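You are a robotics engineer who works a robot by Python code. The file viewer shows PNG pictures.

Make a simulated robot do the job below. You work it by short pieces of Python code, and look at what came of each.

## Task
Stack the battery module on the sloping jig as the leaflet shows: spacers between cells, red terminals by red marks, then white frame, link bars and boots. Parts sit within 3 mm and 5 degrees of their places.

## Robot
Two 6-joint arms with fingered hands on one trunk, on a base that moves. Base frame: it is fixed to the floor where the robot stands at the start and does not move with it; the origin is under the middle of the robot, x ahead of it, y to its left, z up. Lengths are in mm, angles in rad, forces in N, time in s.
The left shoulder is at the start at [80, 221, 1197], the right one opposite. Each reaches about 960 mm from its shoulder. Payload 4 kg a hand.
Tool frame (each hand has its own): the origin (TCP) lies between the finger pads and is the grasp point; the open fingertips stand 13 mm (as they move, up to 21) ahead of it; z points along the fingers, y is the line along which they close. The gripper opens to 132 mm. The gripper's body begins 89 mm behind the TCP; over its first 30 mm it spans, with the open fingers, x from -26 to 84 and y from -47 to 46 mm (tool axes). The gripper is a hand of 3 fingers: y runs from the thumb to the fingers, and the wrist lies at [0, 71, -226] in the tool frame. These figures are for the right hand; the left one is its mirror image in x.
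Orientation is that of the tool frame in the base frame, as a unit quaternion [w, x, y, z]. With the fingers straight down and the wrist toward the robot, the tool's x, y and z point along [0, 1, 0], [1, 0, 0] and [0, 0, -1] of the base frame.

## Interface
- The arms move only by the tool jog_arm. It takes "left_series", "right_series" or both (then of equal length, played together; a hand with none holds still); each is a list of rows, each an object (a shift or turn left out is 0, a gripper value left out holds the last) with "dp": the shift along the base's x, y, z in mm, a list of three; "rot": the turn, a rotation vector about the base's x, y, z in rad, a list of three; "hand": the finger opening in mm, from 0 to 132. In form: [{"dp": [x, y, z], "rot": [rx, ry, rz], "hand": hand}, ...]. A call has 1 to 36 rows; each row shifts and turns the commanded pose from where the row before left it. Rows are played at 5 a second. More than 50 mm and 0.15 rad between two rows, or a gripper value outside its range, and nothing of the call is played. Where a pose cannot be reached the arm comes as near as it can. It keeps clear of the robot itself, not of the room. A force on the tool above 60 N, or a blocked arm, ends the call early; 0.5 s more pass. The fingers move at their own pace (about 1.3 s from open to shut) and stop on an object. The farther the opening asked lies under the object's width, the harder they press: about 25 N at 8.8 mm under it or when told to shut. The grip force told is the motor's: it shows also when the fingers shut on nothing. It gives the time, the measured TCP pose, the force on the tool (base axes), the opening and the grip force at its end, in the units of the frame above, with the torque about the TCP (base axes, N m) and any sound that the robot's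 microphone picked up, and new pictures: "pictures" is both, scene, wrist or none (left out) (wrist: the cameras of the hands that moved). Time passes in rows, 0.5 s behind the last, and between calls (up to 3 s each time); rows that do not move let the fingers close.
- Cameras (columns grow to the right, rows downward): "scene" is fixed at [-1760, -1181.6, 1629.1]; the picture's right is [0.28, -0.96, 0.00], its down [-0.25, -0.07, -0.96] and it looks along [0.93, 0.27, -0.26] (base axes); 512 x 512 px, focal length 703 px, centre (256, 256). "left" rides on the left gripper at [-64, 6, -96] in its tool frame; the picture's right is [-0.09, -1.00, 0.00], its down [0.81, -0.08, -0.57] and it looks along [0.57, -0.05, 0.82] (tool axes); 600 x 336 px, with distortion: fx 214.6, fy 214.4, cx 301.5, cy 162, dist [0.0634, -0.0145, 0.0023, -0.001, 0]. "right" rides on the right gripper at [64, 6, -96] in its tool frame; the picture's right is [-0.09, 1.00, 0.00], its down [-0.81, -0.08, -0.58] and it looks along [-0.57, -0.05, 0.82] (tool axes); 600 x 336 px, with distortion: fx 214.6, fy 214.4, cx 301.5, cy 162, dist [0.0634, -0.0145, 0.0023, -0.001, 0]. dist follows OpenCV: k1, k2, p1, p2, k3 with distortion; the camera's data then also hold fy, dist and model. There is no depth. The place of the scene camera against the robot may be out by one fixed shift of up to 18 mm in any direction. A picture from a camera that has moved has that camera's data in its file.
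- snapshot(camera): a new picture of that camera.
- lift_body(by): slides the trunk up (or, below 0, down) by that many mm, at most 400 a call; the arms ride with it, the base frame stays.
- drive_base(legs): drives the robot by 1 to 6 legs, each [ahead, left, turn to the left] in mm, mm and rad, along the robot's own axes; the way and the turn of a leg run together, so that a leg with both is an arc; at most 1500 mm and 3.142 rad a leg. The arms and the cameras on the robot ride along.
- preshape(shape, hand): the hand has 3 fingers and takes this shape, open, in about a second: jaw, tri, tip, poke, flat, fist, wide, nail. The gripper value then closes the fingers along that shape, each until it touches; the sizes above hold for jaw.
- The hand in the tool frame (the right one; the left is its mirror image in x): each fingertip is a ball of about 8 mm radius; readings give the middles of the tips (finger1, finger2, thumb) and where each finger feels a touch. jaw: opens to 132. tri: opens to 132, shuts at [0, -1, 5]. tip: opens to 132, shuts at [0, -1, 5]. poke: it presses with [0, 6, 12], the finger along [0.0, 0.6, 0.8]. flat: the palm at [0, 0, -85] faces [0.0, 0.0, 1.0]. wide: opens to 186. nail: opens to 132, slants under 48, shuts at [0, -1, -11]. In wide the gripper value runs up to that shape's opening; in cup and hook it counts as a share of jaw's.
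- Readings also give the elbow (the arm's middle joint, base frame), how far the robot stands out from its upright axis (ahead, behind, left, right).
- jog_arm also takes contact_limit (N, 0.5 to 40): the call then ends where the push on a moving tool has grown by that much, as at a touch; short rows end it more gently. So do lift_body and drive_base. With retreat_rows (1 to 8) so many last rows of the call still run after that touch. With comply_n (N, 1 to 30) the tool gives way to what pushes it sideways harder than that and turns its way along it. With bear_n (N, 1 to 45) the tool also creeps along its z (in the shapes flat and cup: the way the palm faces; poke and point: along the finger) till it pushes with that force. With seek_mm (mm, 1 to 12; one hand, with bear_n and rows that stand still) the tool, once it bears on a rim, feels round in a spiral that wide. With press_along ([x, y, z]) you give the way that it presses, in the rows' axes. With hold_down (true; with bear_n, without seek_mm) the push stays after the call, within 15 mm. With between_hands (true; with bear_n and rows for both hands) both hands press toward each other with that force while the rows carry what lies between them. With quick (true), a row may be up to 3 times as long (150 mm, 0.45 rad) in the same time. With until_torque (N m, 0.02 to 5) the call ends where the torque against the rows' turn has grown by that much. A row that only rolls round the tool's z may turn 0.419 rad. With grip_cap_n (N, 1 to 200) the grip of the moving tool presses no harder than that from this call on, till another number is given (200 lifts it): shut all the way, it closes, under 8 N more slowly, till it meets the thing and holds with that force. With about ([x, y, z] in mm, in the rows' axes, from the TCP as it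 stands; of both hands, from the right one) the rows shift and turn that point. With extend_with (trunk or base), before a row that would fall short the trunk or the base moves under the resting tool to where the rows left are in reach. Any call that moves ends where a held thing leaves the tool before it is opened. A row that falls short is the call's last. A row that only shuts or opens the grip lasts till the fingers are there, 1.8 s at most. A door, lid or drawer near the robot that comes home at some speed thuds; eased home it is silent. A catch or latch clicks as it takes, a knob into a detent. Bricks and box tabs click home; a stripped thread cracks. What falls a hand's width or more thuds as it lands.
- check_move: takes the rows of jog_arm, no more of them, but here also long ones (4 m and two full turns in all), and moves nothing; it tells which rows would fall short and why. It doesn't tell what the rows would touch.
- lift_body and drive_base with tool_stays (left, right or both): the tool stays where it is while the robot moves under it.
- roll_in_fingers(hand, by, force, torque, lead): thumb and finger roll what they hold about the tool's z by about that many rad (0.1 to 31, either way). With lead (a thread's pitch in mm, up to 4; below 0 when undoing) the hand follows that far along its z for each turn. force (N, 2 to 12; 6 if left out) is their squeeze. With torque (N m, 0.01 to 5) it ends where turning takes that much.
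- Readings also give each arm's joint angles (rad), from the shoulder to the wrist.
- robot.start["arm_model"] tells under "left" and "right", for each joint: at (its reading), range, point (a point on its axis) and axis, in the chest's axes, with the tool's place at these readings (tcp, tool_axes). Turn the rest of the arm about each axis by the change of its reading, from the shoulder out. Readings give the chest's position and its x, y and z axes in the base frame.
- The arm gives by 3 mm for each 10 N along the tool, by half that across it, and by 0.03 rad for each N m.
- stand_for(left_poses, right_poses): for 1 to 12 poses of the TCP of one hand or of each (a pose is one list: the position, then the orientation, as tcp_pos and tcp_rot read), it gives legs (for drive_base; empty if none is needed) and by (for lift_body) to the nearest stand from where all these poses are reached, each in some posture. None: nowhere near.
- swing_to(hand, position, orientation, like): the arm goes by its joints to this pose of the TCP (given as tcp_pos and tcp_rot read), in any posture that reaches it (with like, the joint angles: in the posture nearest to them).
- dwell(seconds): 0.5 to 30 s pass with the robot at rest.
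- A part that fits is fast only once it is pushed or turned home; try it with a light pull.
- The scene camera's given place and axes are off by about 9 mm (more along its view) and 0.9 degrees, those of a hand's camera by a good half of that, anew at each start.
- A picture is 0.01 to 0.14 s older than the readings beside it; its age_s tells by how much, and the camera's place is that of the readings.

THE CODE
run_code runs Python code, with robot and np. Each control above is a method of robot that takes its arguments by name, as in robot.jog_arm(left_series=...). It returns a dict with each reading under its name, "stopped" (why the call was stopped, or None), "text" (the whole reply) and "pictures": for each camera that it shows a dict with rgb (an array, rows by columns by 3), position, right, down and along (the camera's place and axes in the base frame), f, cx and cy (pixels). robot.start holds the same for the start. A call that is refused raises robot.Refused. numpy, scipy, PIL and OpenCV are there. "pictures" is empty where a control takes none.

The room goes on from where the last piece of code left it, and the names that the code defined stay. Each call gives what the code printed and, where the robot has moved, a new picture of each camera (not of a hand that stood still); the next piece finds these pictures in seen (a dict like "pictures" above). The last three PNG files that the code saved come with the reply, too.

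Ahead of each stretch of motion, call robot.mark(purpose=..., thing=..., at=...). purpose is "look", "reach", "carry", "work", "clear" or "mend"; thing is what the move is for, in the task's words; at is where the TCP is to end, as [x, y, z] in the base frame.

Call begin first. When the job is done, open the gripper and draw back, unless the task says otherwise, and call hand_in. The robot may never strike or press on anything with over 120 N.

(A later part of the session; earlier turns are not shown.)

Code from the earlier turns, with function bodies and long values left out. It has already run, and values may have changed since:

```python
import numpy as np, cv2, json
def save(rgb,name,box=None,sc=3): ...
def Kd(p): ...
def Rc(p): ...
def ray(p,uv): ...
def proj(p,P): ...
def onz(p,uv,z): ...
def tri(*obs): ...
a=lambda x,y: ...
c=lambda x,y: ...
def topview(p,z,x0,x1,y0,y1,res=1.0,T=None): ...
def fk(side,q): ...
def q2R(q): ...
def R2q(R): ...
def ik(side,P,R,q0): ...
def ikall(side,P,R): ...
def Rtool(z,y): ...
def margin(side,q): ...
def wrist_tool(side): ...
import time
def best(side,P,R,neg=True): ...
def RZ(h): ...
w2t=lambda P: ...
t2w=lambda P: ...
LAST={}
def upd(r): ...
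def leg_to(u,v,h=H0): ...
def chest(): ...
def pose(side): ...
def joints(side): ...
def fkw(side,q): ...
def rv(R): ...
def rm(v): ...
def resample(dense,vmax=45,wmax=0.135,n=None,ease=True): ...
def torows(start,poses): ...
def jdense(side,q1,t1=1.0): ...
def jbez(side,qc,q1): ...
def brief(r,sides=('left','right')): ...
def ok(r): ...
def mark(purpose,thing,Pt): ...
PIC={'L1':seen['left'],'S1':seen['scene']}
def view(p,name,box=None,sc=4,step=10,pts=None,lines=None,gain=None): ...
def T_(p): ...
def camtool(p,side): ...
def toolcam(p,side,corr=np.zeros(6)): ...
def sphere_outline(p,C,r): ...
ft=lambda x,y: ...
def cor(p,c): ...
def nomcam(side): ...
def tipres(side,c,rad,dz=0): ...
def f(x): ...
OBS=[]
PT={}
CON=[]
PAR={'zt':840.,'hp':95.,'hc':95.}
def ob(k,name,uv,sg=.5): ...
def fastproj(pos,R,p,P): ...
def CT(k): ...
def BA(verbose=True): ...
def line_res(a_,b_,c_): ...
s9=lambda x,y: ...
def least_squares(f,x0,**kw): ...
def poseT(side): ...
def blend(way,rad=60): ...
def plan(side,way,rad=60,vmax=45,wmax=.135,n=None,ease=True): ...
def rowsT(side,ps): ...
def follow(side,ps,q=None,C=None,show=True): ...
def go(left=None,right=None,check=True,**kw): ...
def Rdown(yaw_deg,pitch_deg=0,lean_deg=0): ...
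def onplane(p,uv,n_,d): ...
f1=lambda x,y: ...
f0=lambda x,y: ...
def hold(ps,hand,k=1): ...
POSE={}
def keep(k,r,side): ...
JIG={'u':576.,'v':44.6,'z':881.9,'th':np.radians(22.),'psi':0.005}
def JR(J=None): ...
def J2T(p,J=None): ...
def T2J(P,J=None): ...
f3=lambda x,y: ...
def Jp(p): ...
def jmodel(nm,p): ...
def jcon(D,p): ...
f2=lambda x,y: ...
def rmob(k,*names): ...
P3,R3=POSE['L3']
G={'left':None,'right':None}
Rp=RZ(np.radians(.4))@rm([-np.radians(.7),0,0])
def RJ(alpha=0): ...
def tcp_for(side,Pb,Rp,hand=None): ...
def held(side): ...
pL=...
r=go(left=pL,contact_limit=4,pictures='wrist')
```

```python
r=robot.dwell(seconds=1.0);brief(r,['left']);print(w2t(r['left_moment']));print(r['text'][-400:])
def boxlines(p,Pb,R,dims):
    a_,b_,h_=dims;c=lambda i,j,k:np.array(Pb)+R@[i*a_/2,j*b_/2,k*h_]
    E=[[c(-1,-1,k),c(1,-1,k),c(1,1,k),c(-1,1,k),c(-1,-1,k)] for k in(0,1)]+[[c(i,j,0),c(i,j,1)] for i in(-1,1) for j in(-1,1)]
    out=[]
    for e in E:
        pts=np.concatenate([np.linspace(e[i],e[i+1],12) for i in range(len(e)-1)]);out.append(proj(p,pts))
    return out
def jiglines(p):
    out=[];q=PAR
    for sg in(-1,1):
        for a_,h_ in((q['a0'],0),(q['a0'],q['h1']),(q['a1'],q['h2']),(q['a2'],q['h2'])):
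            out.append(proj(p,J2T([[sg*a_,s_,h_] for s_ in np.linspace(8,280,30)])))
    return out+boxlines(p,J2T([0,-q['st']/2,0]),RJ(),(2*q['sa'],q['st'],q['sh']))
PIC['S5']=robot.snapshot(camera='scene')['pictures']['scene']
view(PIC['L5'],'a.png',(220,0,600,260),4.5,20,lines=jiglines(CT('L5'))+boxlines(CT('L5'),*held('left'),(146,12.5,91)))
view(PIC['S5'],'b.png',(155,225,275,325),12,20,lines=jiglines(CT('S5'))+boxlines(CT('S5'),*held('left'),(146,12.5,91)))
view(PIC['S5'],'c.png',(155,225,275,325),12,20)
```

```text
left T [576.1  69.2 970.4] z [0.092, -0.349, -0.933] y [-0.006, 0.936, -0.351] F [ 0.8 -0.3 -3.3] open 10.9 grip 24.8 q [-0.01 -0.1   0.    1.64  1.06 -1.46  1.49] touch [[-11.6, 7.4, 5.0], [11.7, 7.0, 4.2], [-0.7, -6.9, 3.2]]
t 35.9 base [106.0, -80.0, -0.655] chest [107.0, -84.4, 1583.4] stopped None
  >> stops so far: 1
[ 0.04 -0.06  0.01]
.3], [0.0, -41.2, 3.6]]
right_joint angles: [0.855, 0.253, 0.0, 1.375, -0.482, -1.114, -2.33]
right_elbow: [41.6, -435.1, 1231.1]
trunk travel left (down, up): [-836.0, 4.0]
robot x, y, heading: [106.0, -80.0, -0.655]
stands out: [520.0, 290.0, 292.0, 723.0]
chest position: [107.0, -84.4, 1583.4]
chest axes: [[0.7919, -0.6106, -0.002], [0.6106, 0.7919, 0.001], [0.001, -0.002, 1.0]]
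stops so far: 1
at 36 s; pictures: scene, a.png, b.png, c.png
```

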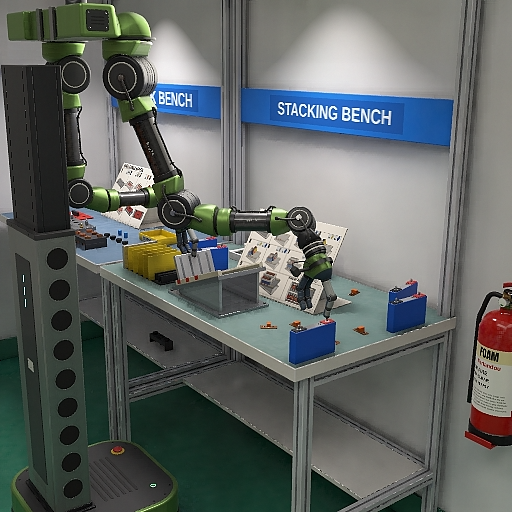

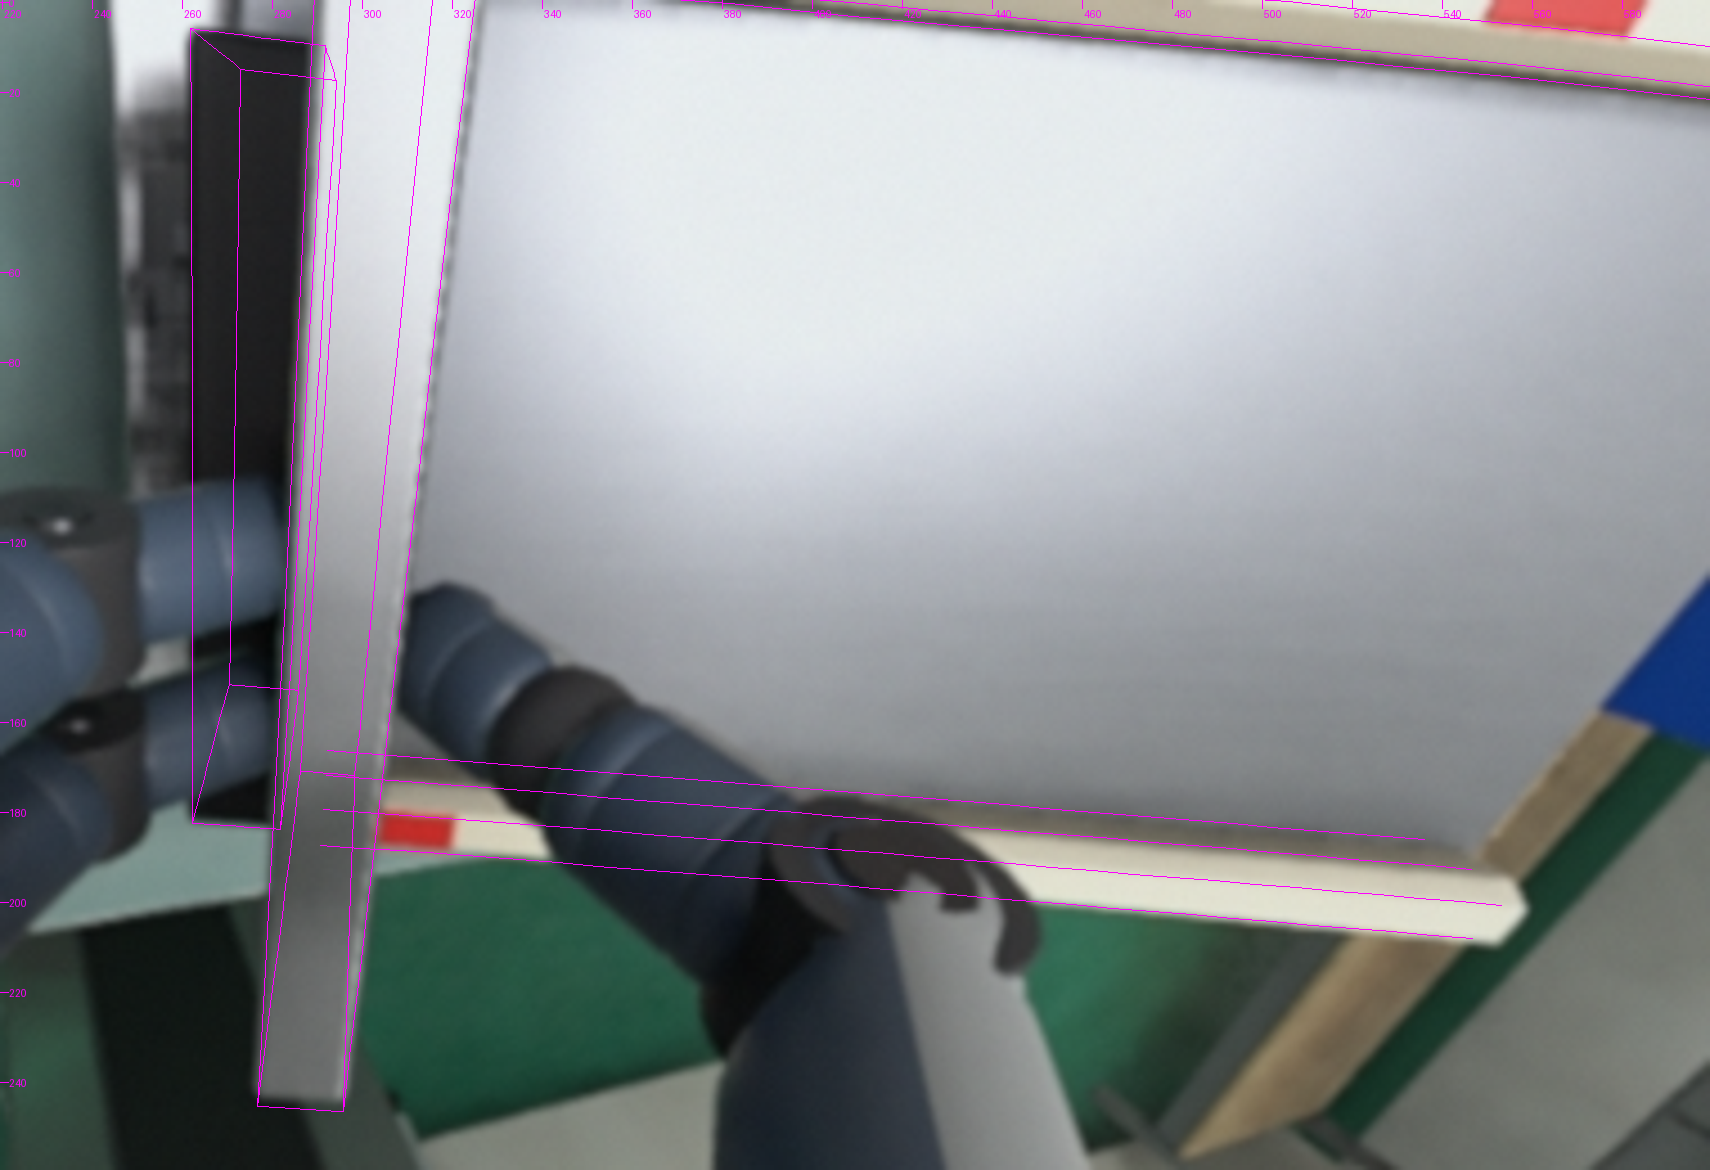

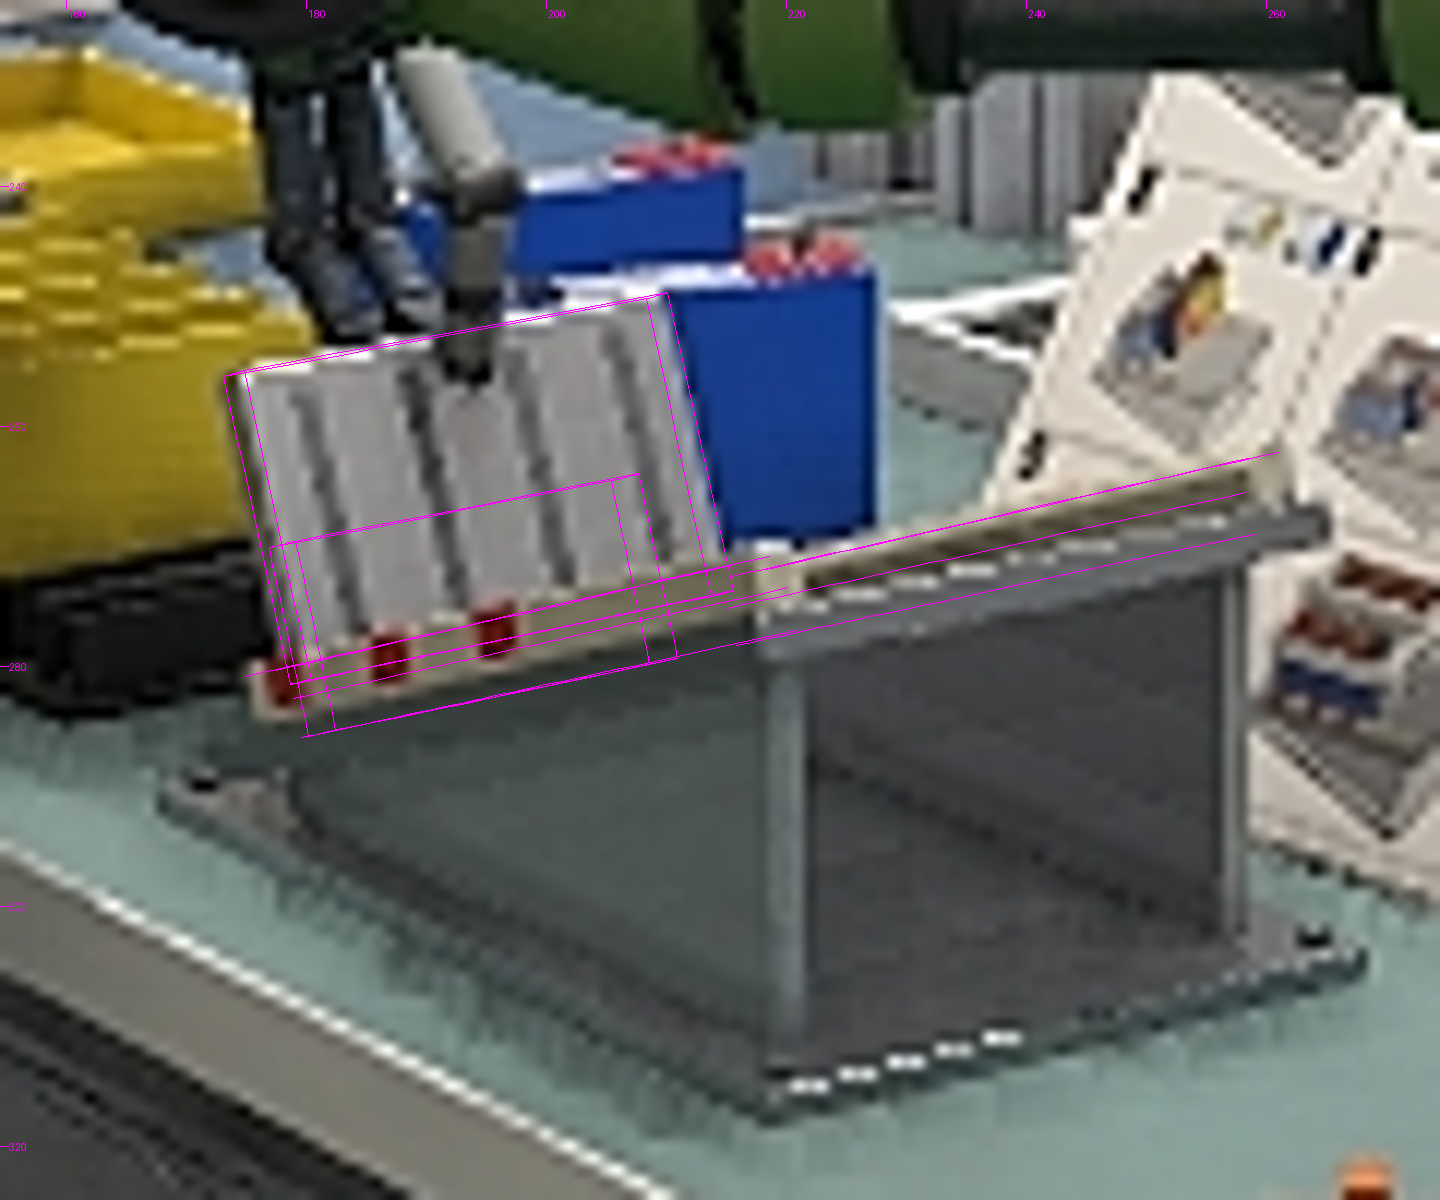

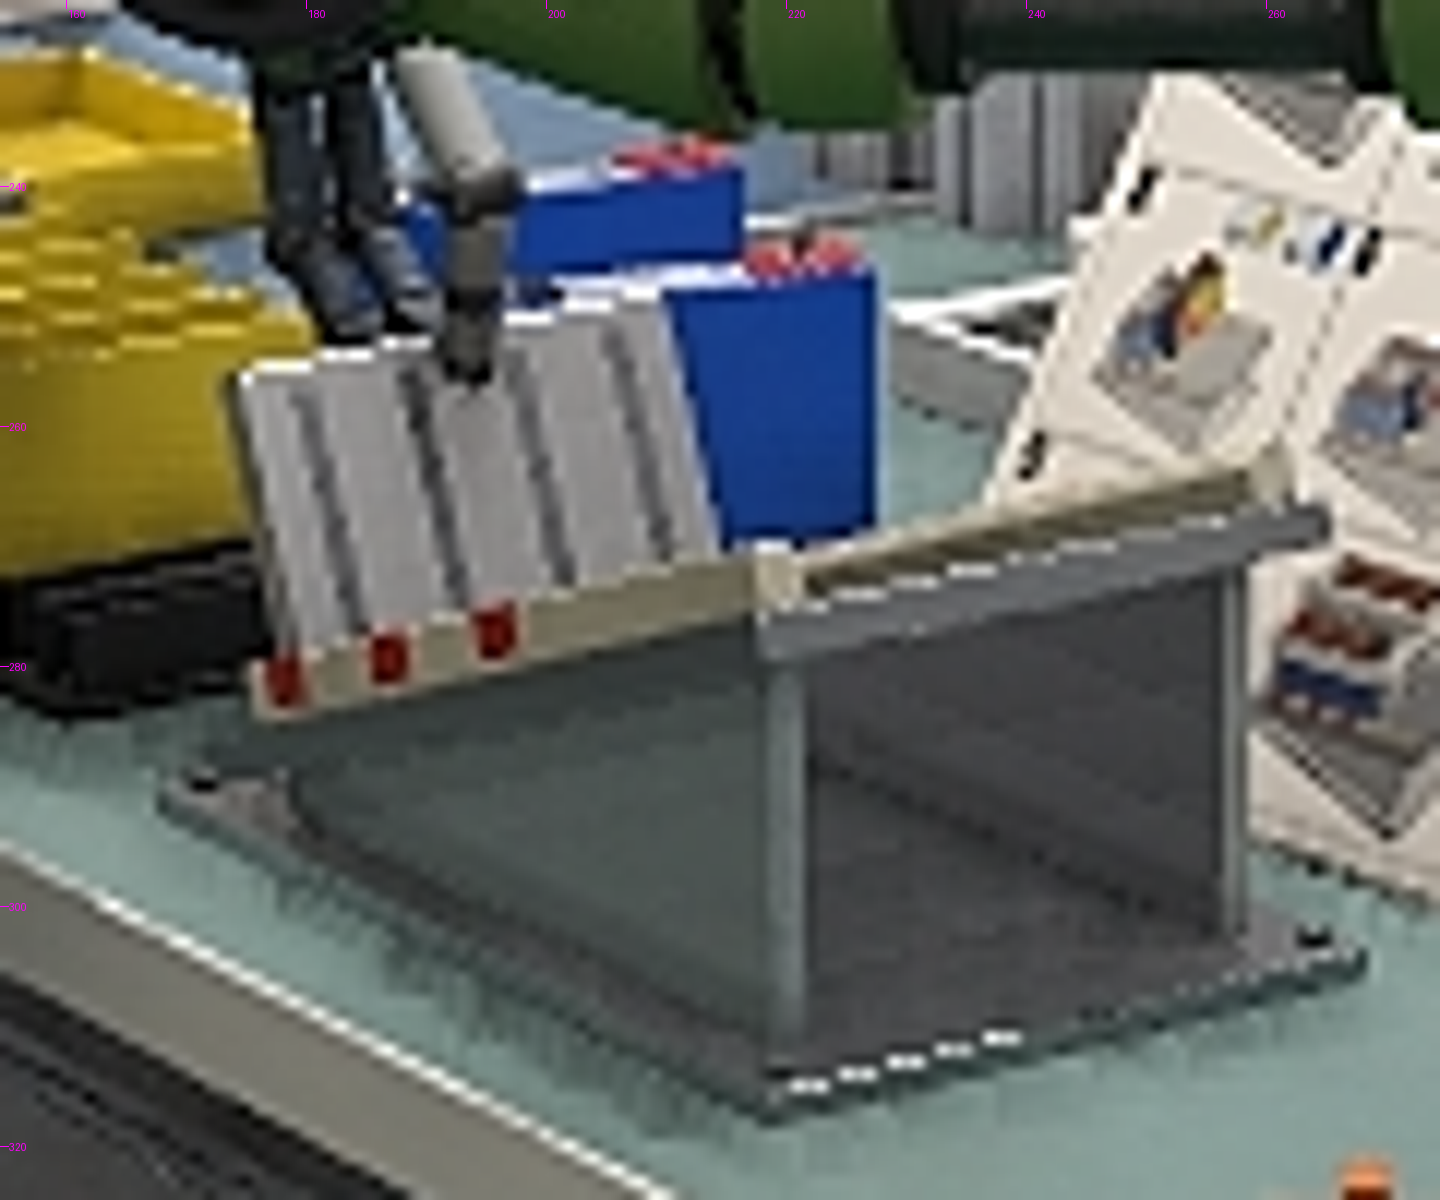

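```python
P,R=poseT('left');M=JR()
pL=plan('left',[(P+M@[2.5,-.5,0],R),(P+M@[2.5,-1.2,-20],R)],2,3,.05,ease=False)
mark('carry','end plate',pL[-1][0])
r=go(left=pL,contact_limit=5,pictures='wrist');print(len(pL),T2J(held('left')[0]),w2t(LAST['left_moment']))
keep('L6',r,'left');view(PIC['L6'],'a.png',(220,0,600,260),4.5,20,lines=jiglines(CT('L6'))+boxlines(CT('L6'),*held('left'),(146,12.5,91)))
```

```text
left T [577.4  65.  958.5] z [0.089, -0.348, -0.933] y [-0.007, 0.937, -0.35] F [-1.3 -0.3 -0.5] open 10.7 grip 25.3 q [-0.03 -0.09  0.    1.59  1.06 -1.44  1.47] touch [[-11.6, 7.0, 5.5], [11.9, 7.2, 3.8], [-0.2, -7.0, 2.9]]
t 38.0 base [106.0, -79.9, -0.655] chest [106.7, -84.2, 1583.4] stopped stopped in row 8 (left hand): the force on the tool changed by as much as was asked; the commanded pose now lies on the row's line, as far along as the tool got
  >> left joints allow a turn about the tool's z of: [1.047, -1.222]
  >> stops so far: 1
  >> stopped in row 8 (left hand): the force on the tool changed by as much as was asked; the commanded pose now lies on the row's line, as far along as the tool got
8 [2.25 7.81 3.33] [ 0.03 -0.    0.01]
at 38 s; pictures: scene, left, a.png
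```

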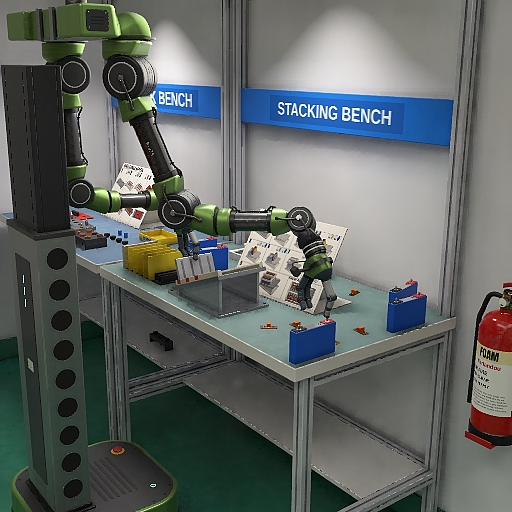

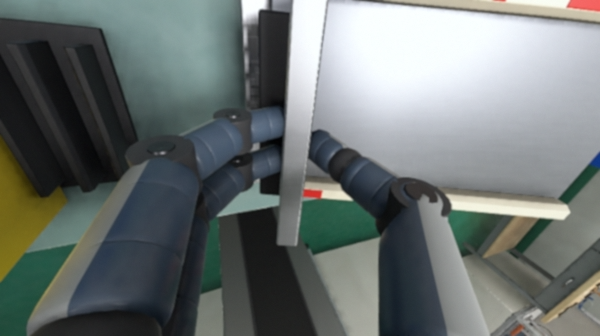

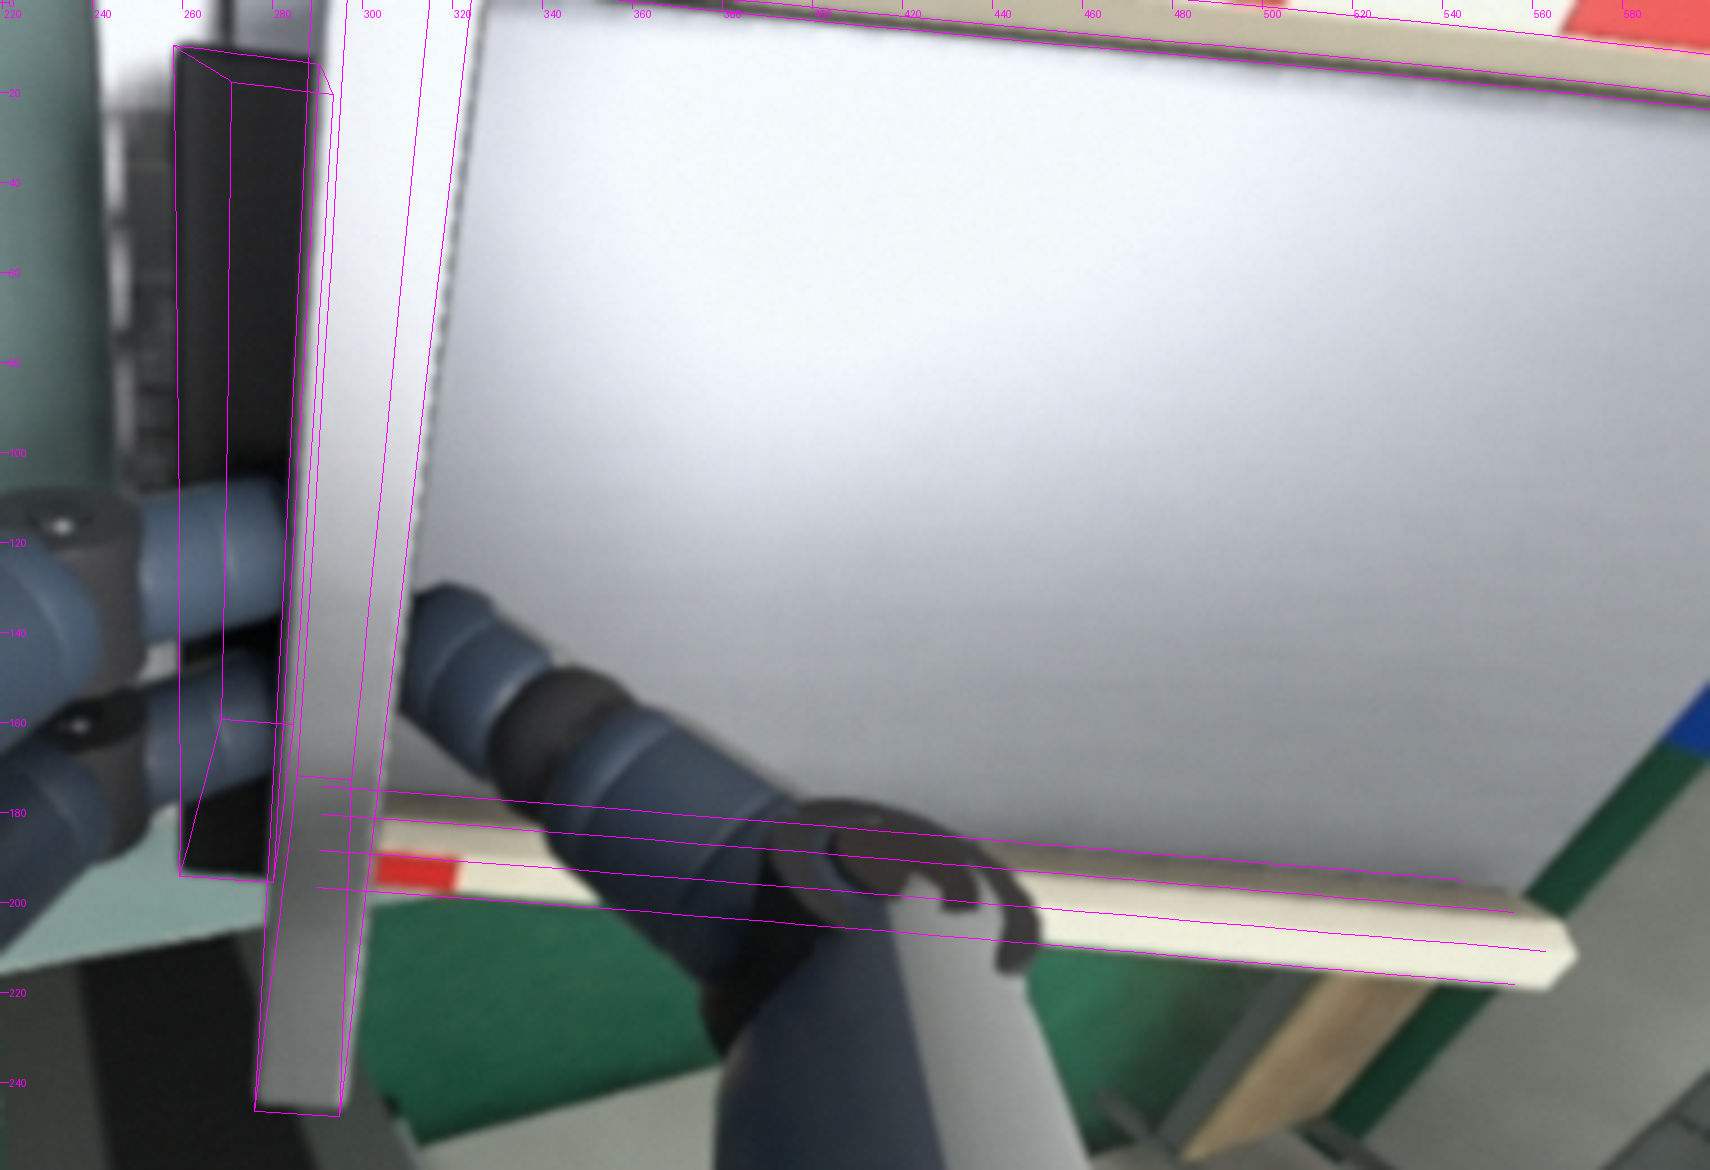

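```python
POSE['R2']=poseT('right')
fR2=lambda x,y:(x/4.5+260-.5,y/4.5-.5)
R2=CT('R2');zc=PAR['zt']+PAR['hc']
for z in(zc,zc-3):
    for nm,u in [('edge r near',(92,10)),('edge l near',(312,10)),('tfr',(196,850)),('tfl',(327,838)),('blk in r',(139,286)),('blk in l',(301,269)),('red in r',(185,690)),('red in l',(311,681)),('minus',(222,316)),('plus',(245,633)),('pad blk',(209,109)),('pad red',(256,772))]:
        print(round(z,1),nm,onz(R2,fR2(*u),z+(0 if nm[:2] in('ed','tf','mi','pl') else 2)).round(1))
```

```text
933.1 edge r near [ 461.5 -653.8  933.1]
933.1 edge l near [ 463.6 -627.9  933.1]
933.1 tfr [ 596.5 -652.2  933.1]
933.1 tfl [ 595.6 -625.8  933.1]
933.1 blk in r [ 490.9 -651.6  935.1]
933.1 blk in l [ 490.7 -629.6  935.1]
933.1 red in r [ 556.6 -651.   935.1]
933.1 red in l [ 556.7 -628.8  935.1]
933.1 minus [ 496.1 -640.6  933.1]
933.1 plus [ 547.2 -639.8  933.1]
933.1 pad blk [ 472.  -640.7  935.1]
933.1 pad red [ 576.1 -639.3  935.1]
930.1 edge r near [ 461.4 -654.   930.1]
930.1 edge l near [ 463.6 -627.5  930.1]
930.1 tfr [ 599.2 -652.3  930.1]
930.1 tfl [ 598.3 -625.4  930.1]
930.1 blk in r [ 491.5 -651.8  932.1]
930.1 blk in l [ 491.3 -629.4  932.1]
930.1 red in r [ 558.6 -651.1  932.1]
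930.1 red in l [ 558.6 -628.5  932.1]
930.1 minus [ 496.7 -640.5  930.1]
930.1 plus [ 548.9 -639.7  930.1]
930.1 pad blk [ 472.2 -640.7  932.1]
930.1 pad red [ 578.4 -639.2  932.1]
at 38 s; pictures: none, as the robot has not moved
```

```python
P,R=poseT('left');M=JR()
PLATE1_TCP=(P.copy(),R.copy())
pL=[(P,R,24),(P,R,24)]+resample(blend([(P,R,24),(P+M@[0,0,20],R,24),(P+M@[-12,6,55],Rdown(.3,14,17),24)],15),22,.08)
pR=plan('right',[([524,-640,955],Rdown(.77,-6),46),([524,-640,923],Rdown(.77,-6),46)],12,16,.08)
pR=hold(pR,46,max(1,len(pL)-len(pR)));pR=hold(pR,0)
follow('left',pL);follow('right',pR)
mark('reach','first cell (right hand; left hand lets go of the end plate)',pR[-1][0])
r=go(left=pL,right=pR,pictures='wrist');print(LAST['right_fingertips'])
keep('L7',r,'left');keep('R3',r,'right')
fa=view(PIC['L7'],'a.png',None,3,20);fb=view(PIC['R3'],'b.png',None,3,20)
```

```text
left rows 5 worst margin (np.float64(0.54), 2) maxerr 0.0 q end [-0.03 -0.23  0.    1.88  0.99 -1.4   1.5 ] elbow [ 167.  220. 1210.] min elbow z 1207
right rows 8 worst margin (np.float64(0.69), 0) maxerr 0.0 q end [ 0.8   0.3   0.    1.11 -0.63 -1.02 -2.2 ] elbow [ 316. -330. 1238.] min elbow z 1231
left T [ 565.6   79.7 1010.6] z [0.243, -0.28, -0.929] y [-0.001, 0.957, -0.289] F [ 0.3 -0.5 -0.6] open 25.2 grip 0.1 q [-0.02 -0.23  0.    1.88  0.99 -1.4   1.5 ] touch None
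right T [ 524.3 -639.   922.8] z [-0.109, 0.003, -0.994] y [-0.012, 1.0, 0.004] F [-0.1 -1.1 -0.3] open 23.3 grip 25.4 q [ 0.8   0.3   0.    1.12 -0.62 -1.02 -2.2 ] touch [[12.6, 13.3, 5.6], [-12.2, 12.7, 5.2], [0.1, -13.9, 3.7]]
t 41.9 base [106.0, -80.0, -0.655] chest [106.4, -84.6, 1583.4] stopped None
  >> left joints allow a turn about the tool's z of: [1.047, -1.222]
  >> right joints allow a turn about the tool's z of: [1.396, -0.524]
  >> stops so far: 1
[[12.3, 18.3, 4.7], [-12.7, 17.5, 5.3], [-0.3, -20.1, 3.7]]
at 42 s; pictures: scene, right, left, a.png, b.png
```

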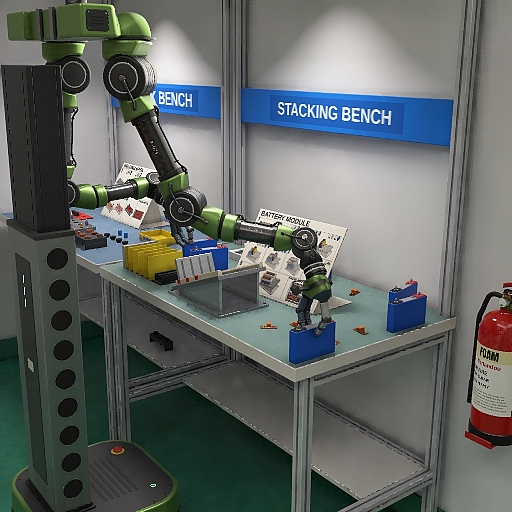

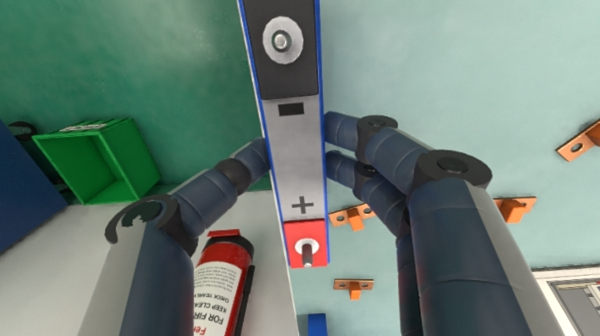

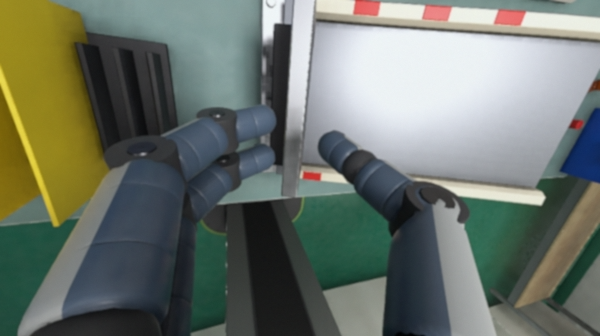

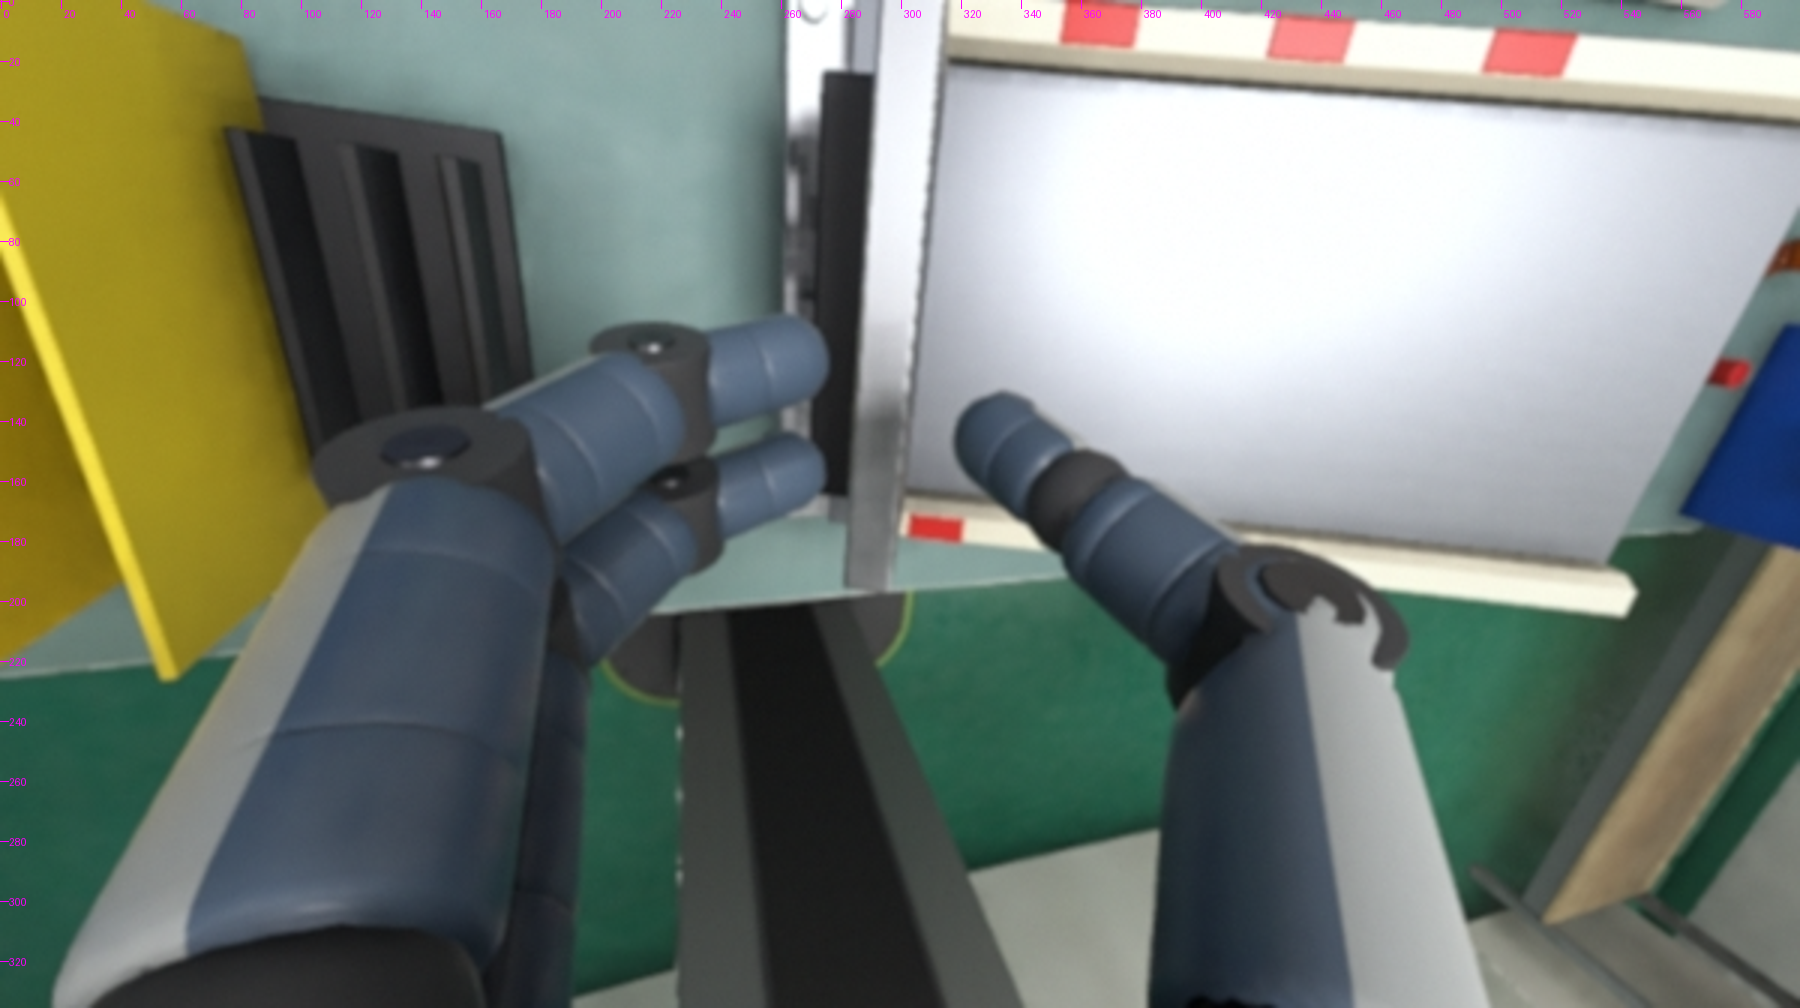

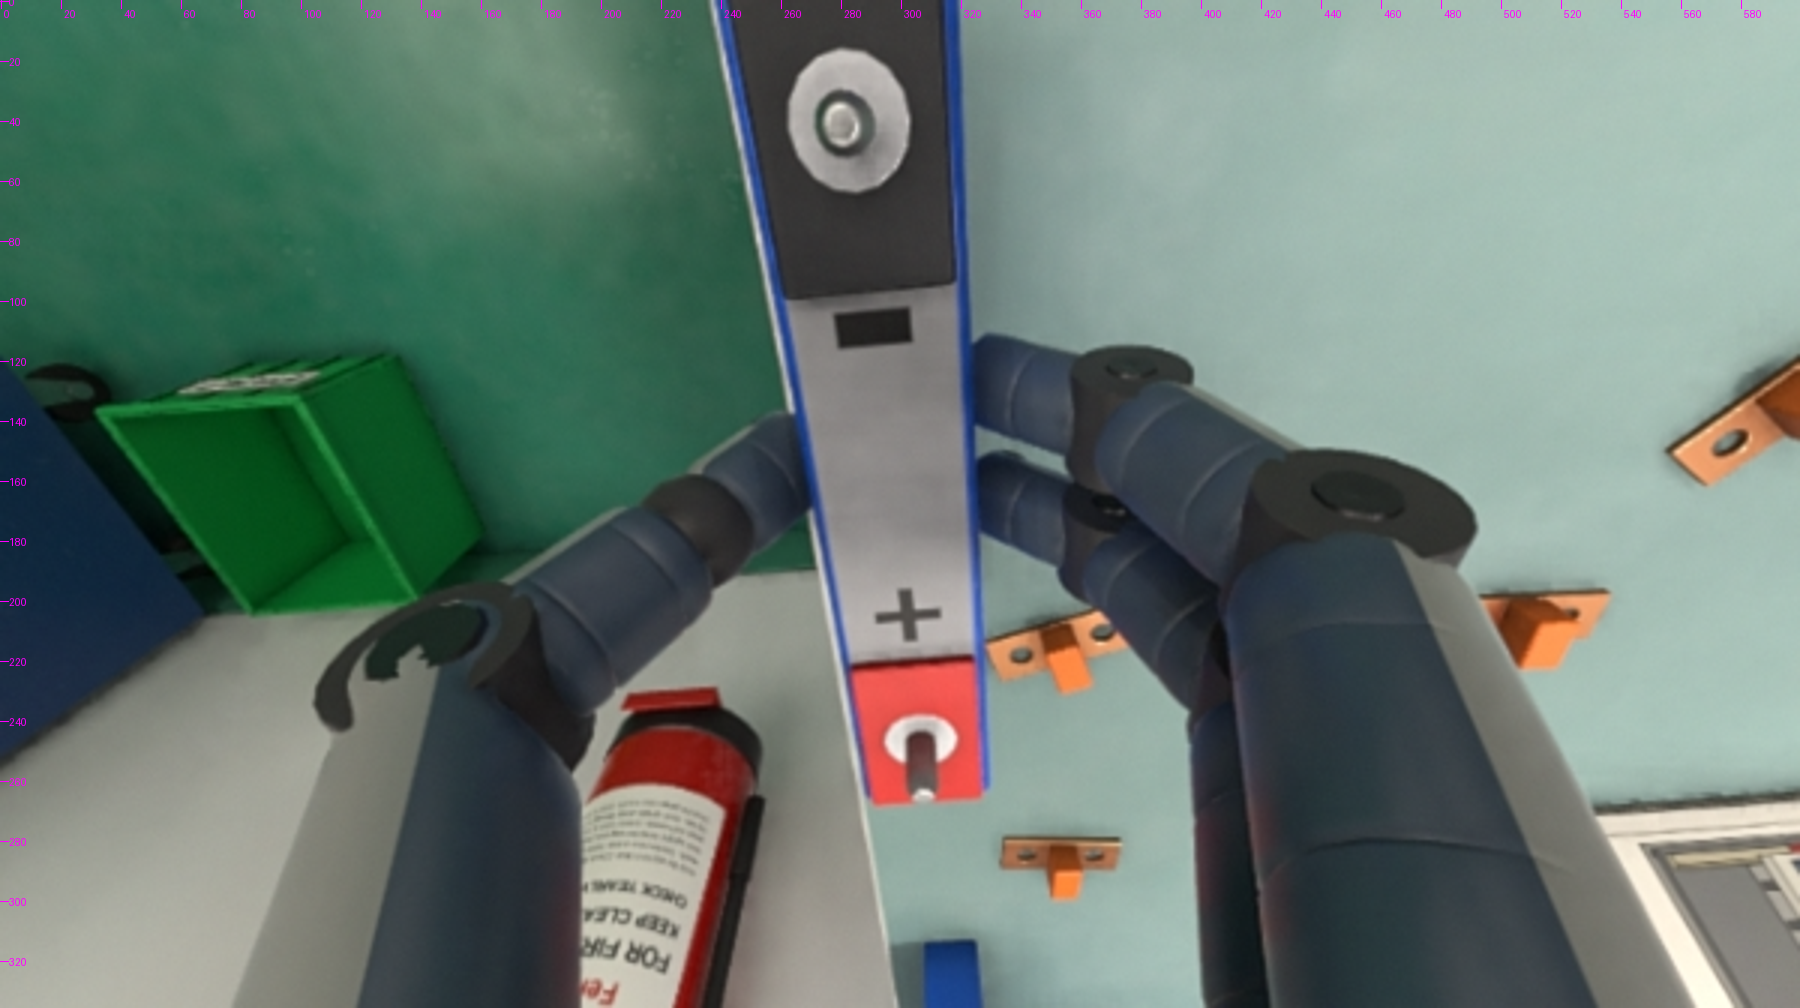

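```python
for nm,u in [('j_m2il',(1060,42)),('j_m2ir',(1135,47)),('j_m2or',(1141,4)),('j_m4ol',(1275,12)),('j_m4or',(1356,18)),('j_m4il',(1267,58)),('j_m4ir',(1345,63)),('j_m6ol',(1496,28)),('j_m6or',(1578,34)),('j_m6il',(1483,72)),('j_m6ir',(1562,78)),('j_m1il',(911,515)),('j_m1ir',(964,519)),('j_m1ol',(909,539)),('j_m1or',(961,543)),('j_stFL',(824,70)),('s5n2',(169,680)),('rkFR',(501,133)),('s5bf',(241,40))]: ob('L7',nm,f3(*u),.6)
for nm,u3,u2 in [('A_bir',(786,300),(139,286)),('A_bil',(955,283),(301,269)),('A_rir',(852,667),(185,690)),('A_ril',(973,660),(311,681)),('A_minus',(873,328),(222,316)),('A_plus',(908,615),(245,633)),('A_pb',(849,120),(209,109)),('A_pr',(921,738),(256,772)),('A_sb',(841,122),(209,117)),('A_sr',(924,796),(260,815)),('A_cfr',(872,805),(202,852)),('A_cfl',(982,798),(320,843)),('k4a',(1003,838),(334,990)),('k4b',(1120,838),(478,989)),('k4c',(1121,865),(477,1026)),('k4d',(1000,868),(335,1028)),('k3h',(1021,655),(362,758))]:
    ob('R3',nm,f3(*u3));ob('R2',nm,fR2(*u2))
for nm,u3,u2 in [('k1a',(1666,451),(1535,319)),('k1b',(1707,485),(1566,349)),('k1h',(1731,442),(1584,311))]: ob('R3',nm,f3(*u3));ob('R2',nm,f3(*u2))
ob('R3','B_bnl',f3(976,940))
rmob('R2','A_tfl','A_tfr');rmob('R0','A_tfl','A_tfr','C_tnl','B_tnl')
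ob('R2','A_tfl',fR2(327,836),.7);ob('R2','A_tfr',fR2(194,846),.7);ob('R3','A_tfl',f3(990,790),.7);ob('R3','A_tfr',f3(865,797),.7)
PAR.update(hcap=3.,hstud=20.,hk=3.)
CON.append(lambda D,p:[(D[k][2]-p['zt']-p['hc'])/.3 for k in('A_minus','A_plus')]+[(D[k][2]-p['zt']-p['hc']-p['hcap'])/.2 for k in('A_bir','A_bil','A_rir','A_ril','A_cfr','A_cfl')]+[(D['A_pb'][2]-D['A_pr'][2])/.2]+[(D[k][2]-p['zt']-p['hc']-p['hstud'])/.2 for k in('A_sb','A_sr')]+[*(D['A_sb']-D['A_pb'])[:2]/.2,*(D['A_sr']-D['A_pr'])[:2]/.2]+[(D[k][2]-p['zt']-p['hk'])/.3 for k in('k4c','k4d','k1b','k1h','k3h')]+[(p['hk']-2.5)/1])
t=time.time();BA(('A_','k','s5','B','C'));print(time.time()-t)
```

```text
left [3.37 5.58 1.14] [ 0.09 -0.08 -0.2 ] +- [0.48 0.75 0.94] [0.1  0.13 0.12]
right [0.15 0.21 5.08] [-0.42  0.6  -0.05] +- [0.58 0.8  1.03] [0.13 0.15 0.11]
scene [-10.54  -3.34  24.52] [-0.25  0.46 -0.07] +- [10.02  9.52 12.33] [0.25 0.24 0.33]
{'zt': (842.28, 1.66), 'hp': (94.42, 1.66), 'hc': (89.81, 0.72), 'hs': (93.9, 1.5), 'ju': (577.94, 0.58), 'jv': (41.19, 0.84), 'jz': (872.87, 1.83), 'th': (20.59, 0.2), 'psi': (0.38, 0.15), 'a0': (75.22, 0.38), 'a1': (78.6, 0.33), 'a2': (88.9, 0.38), 'h1': (11.47, 0.75), 'h2': (20.34, 0.94), 'm0': (27.91, 0.35), 'mp': (30.27, 0.14), 'mw': (21.91, 0.19), 'sa': (59.25, 0.33), 'sh': (56.05, 0.99), 'st': (16.37, 0.29), 'hsb': (2.78, 1.9), 'hcap': (1.5, 1.15), 'hstud': (13.87, 1.18), 'hk': (1.92, 1.0)} tip [8.01 0.5 ] cost 80.2
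  big R0 e4 [-1.55  0.69]
  big S0 jbFR [-0.42  1.61]
   A_bil [ 491.4 -628.7  933.6] [0.6 0.8 1.7]
   A_bir [ 491.9 -651.   933.6] [0.6 0.8 1.7]
   A_cfl [ 596.2 -626.8  933.6] [1.5 0.8 1.7]
   A_cfr [ 596.7 -650.   933.6] [1.5 0.8 1.7]
   A_minus [ 496.8 -640.   932.1] [0.6 0.8 1.6]
   A_pb [ 472.5 -640.2  933.8] [0.6 0.8 1.8]
   A_plus [ 548.  -638.9  932.1] [0.8 0.8 1.6]
   A_pr [ 577.2 -638.4  933.8] [1.4 0.8 1.8]
   A_ril [ 557.9 -627.9  933.6] [1.1 0.8 1.7]
   A_rir [ 557.9 -649.9  933.6] [1.1 0.8 1.7]
   A_sb [ 472.6 -640.2  946. ] [0.6 0.8 1.7]
   A_sr [ 577.3 -638.4  946. ] [1.4 0.8 1.7]
   A_tfl [ 595.9 -625.1  932.1] [1.2 0.8 1.6]
   A_tfr [ 596.2 -651.5  932.1] [1.2 0.9 1.6]
   B_bnl [ 834.5 -624.7  842.3] [1.8 1.2 1.7]
   B_tfl [ 977.7 -621.   932.1] [2.7 2.6 1.6]
   B_tnl [ 834.5 -624.7  932.1] [1.8 1.2 1.5]
   C_bnl [ 920.3 -550.5  842.3] [1.8 1.4 1.7]
   C_tnl [ 920.4 -550.5  932.1] [1.8 1.4 1.6]
   k1a [ 577.2 -415.9  840.5] [2.1 4.2 3.9]
   k1b [ 588.  -403.3  844.2] [1.1 2.1 1.9]
   k1h [ 573.6 -404.1  844.2] [1.  2.1 1.9]
   k3h [ 644.7 -603.7  844.2] [1.3 1.  1.9]
   k4a [ 749.2 -611.4  845.3] [7.  1.3 5.1]
   k4b [ 756.5 -559.2  842.5] [7.2 2.3 5.2]
   k4c [ 774.2 -558.2  844.2] [2.3 1.3 1.9]
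   k4d [ 772.3 -612.   844.2] [2.2 1.2 1.9]
   s5bf [630.5 225.  845.1] [0.7 0.7 2. ]
   s5bn [482.7 224.6 845.1] [0.8 0.8 2. ]
   s5f [630.7 226.1 936.2] [0.7 0.7 1.5]
   s5n [483.1 225.2 936.1] [0.8 0.6 1.5]
   s5n2 [482.8 228.3 936.2] [0.8 0.6 1.5]
10.338389158248901
at 42 s; pictures: none, as the robot has not moved
```

```python
def moved(P,k0,k1):
    (Pa,Ra),(Pb,Rb)=POSE[k0],POSE[k1];return Pb+Rb@(Ra.T@(P-Pa))
def c_floor(D,p):
    b=np.array([557.3,186.4,p['zt']+p['hsb']]);return [T2J(moved(b,'L3','L6'),Jp(p))[2]/.6,(p['hp']-p['hsb']-p['hc'])/1.5]
CON.append(c_floor)
ob('L7','E1nl',f3(845,588));ob('L7','E1nr',f3(889,591));ob('L7','E1fl',f3(881,3));ob('L7','E1fr',f3(949,3))
CON.append(lambda D,p:[(T2J(D[k],Jp(p))[2]-p['hp']+p['hsb'])/.2 for k in('E1nl','E1nr','E1fl','E1fr')])
BA(('PR','E1'));JIG.update(Jp(PAR))
for k in('E1nl','E1nr','E1fl','E1fr'): print(k,T2J(PT[k]))
nb=(PT['PRnl']+PT['PRnr'])/2;nb[2]=PAR['zt']+PAR['hsb']
print('near bottom corner at touch',T2J(moved(nb,'L3','L5')),'at seat',T2J(moved(nb,'L3','L6')))
view(PIC['L7'],'a.png',(220,0,600,220),4.7,20,lines=jiglines(CT('L7')),gain=1.2)
```

```text
left [3.17 5.68 1.02] [ 0.09 -0.04 -0.17] +- [0.46 0.75 0.93] [0.11 0.12 0.12]
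right [0.12 0.3  4.97] [-0.42  0.61 -0.05] +- [0.58 0.79 1.03] [0.13 0.15 0.11]
scene [-10.87  -3.41  24.01] [-0.26  0.47 -0.09] +- [10.06  9.52 12.26] [0.24 0.24 0.33]
{'zt': (842.22, 1.65), 'hp': (94.07, 1.65), 'hc': (90.1, 0.69), 'hs': (93.91, 1.48), 'ju': (578.02, 0.58), 'jv': (41.81, 0.78), 'jz': (874.31, 1.68), 'th': (20.56, 0.2), 'psi': (0.36, 0.15), 'a0': (74.9, 0.35), 'a1': (78.47, 0.33), 'a2': (88.77, 0.37), 'h1': (11.19, 0.73), 'h2': (19.48, 0.83), 'm0': (27.87, 0.35), 'mp': (30.24, 0.14), 'mw': (21.89, 0.19), 'sa': (59.05, 0.31), 'sh': (55.11, 0.85), 'st': (16.4, 0.29), 'hsb': (2.47, 1.6), 'hcap': (1.38, 1.15), 'hstud': (13.75, 1.18), 'hk': (1.94, 0.99)} tip [8.   0.38] cost 82.2
  big R0 e4 [-1.64  0.67]
  big S0 jbFR [-0.41  1.54]
   E1fl [642.1  73.5 960.4] [0.7 0.7 1.7]
   E1fr [643.2  60.7 965.2] [0.7 0.7 1.6]
   E1nl [506.1  72.8 960.4] [1.  0.7 1.7]
   E1nr [506.6  61.1 964.7] [1.  0.8 1.6]
   PRfl [630.1 192.5 936.3] [0.7 0.5 1.6]
   PRfr [630.6 180.  936.3] [0.6 0.5 1.6]
   PRnl [484.  191.1 936.3] [0.9 0.6 1.6]
   PRnr [484.3 178.5 936.3] [0.9 0.6 1.6]
E1nl [-71.7    0.83  91.61]
E1nr [-71.26  13.26  91.61]
E1fl [64.26  0.96 91.61]
E1fr [65.32 14.63 91.61]
near bottom corner at touch [-73.37   9.55  12.98] at seat [-72.08   9.13   0.47]
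at 42 s; pictures: a.png
```

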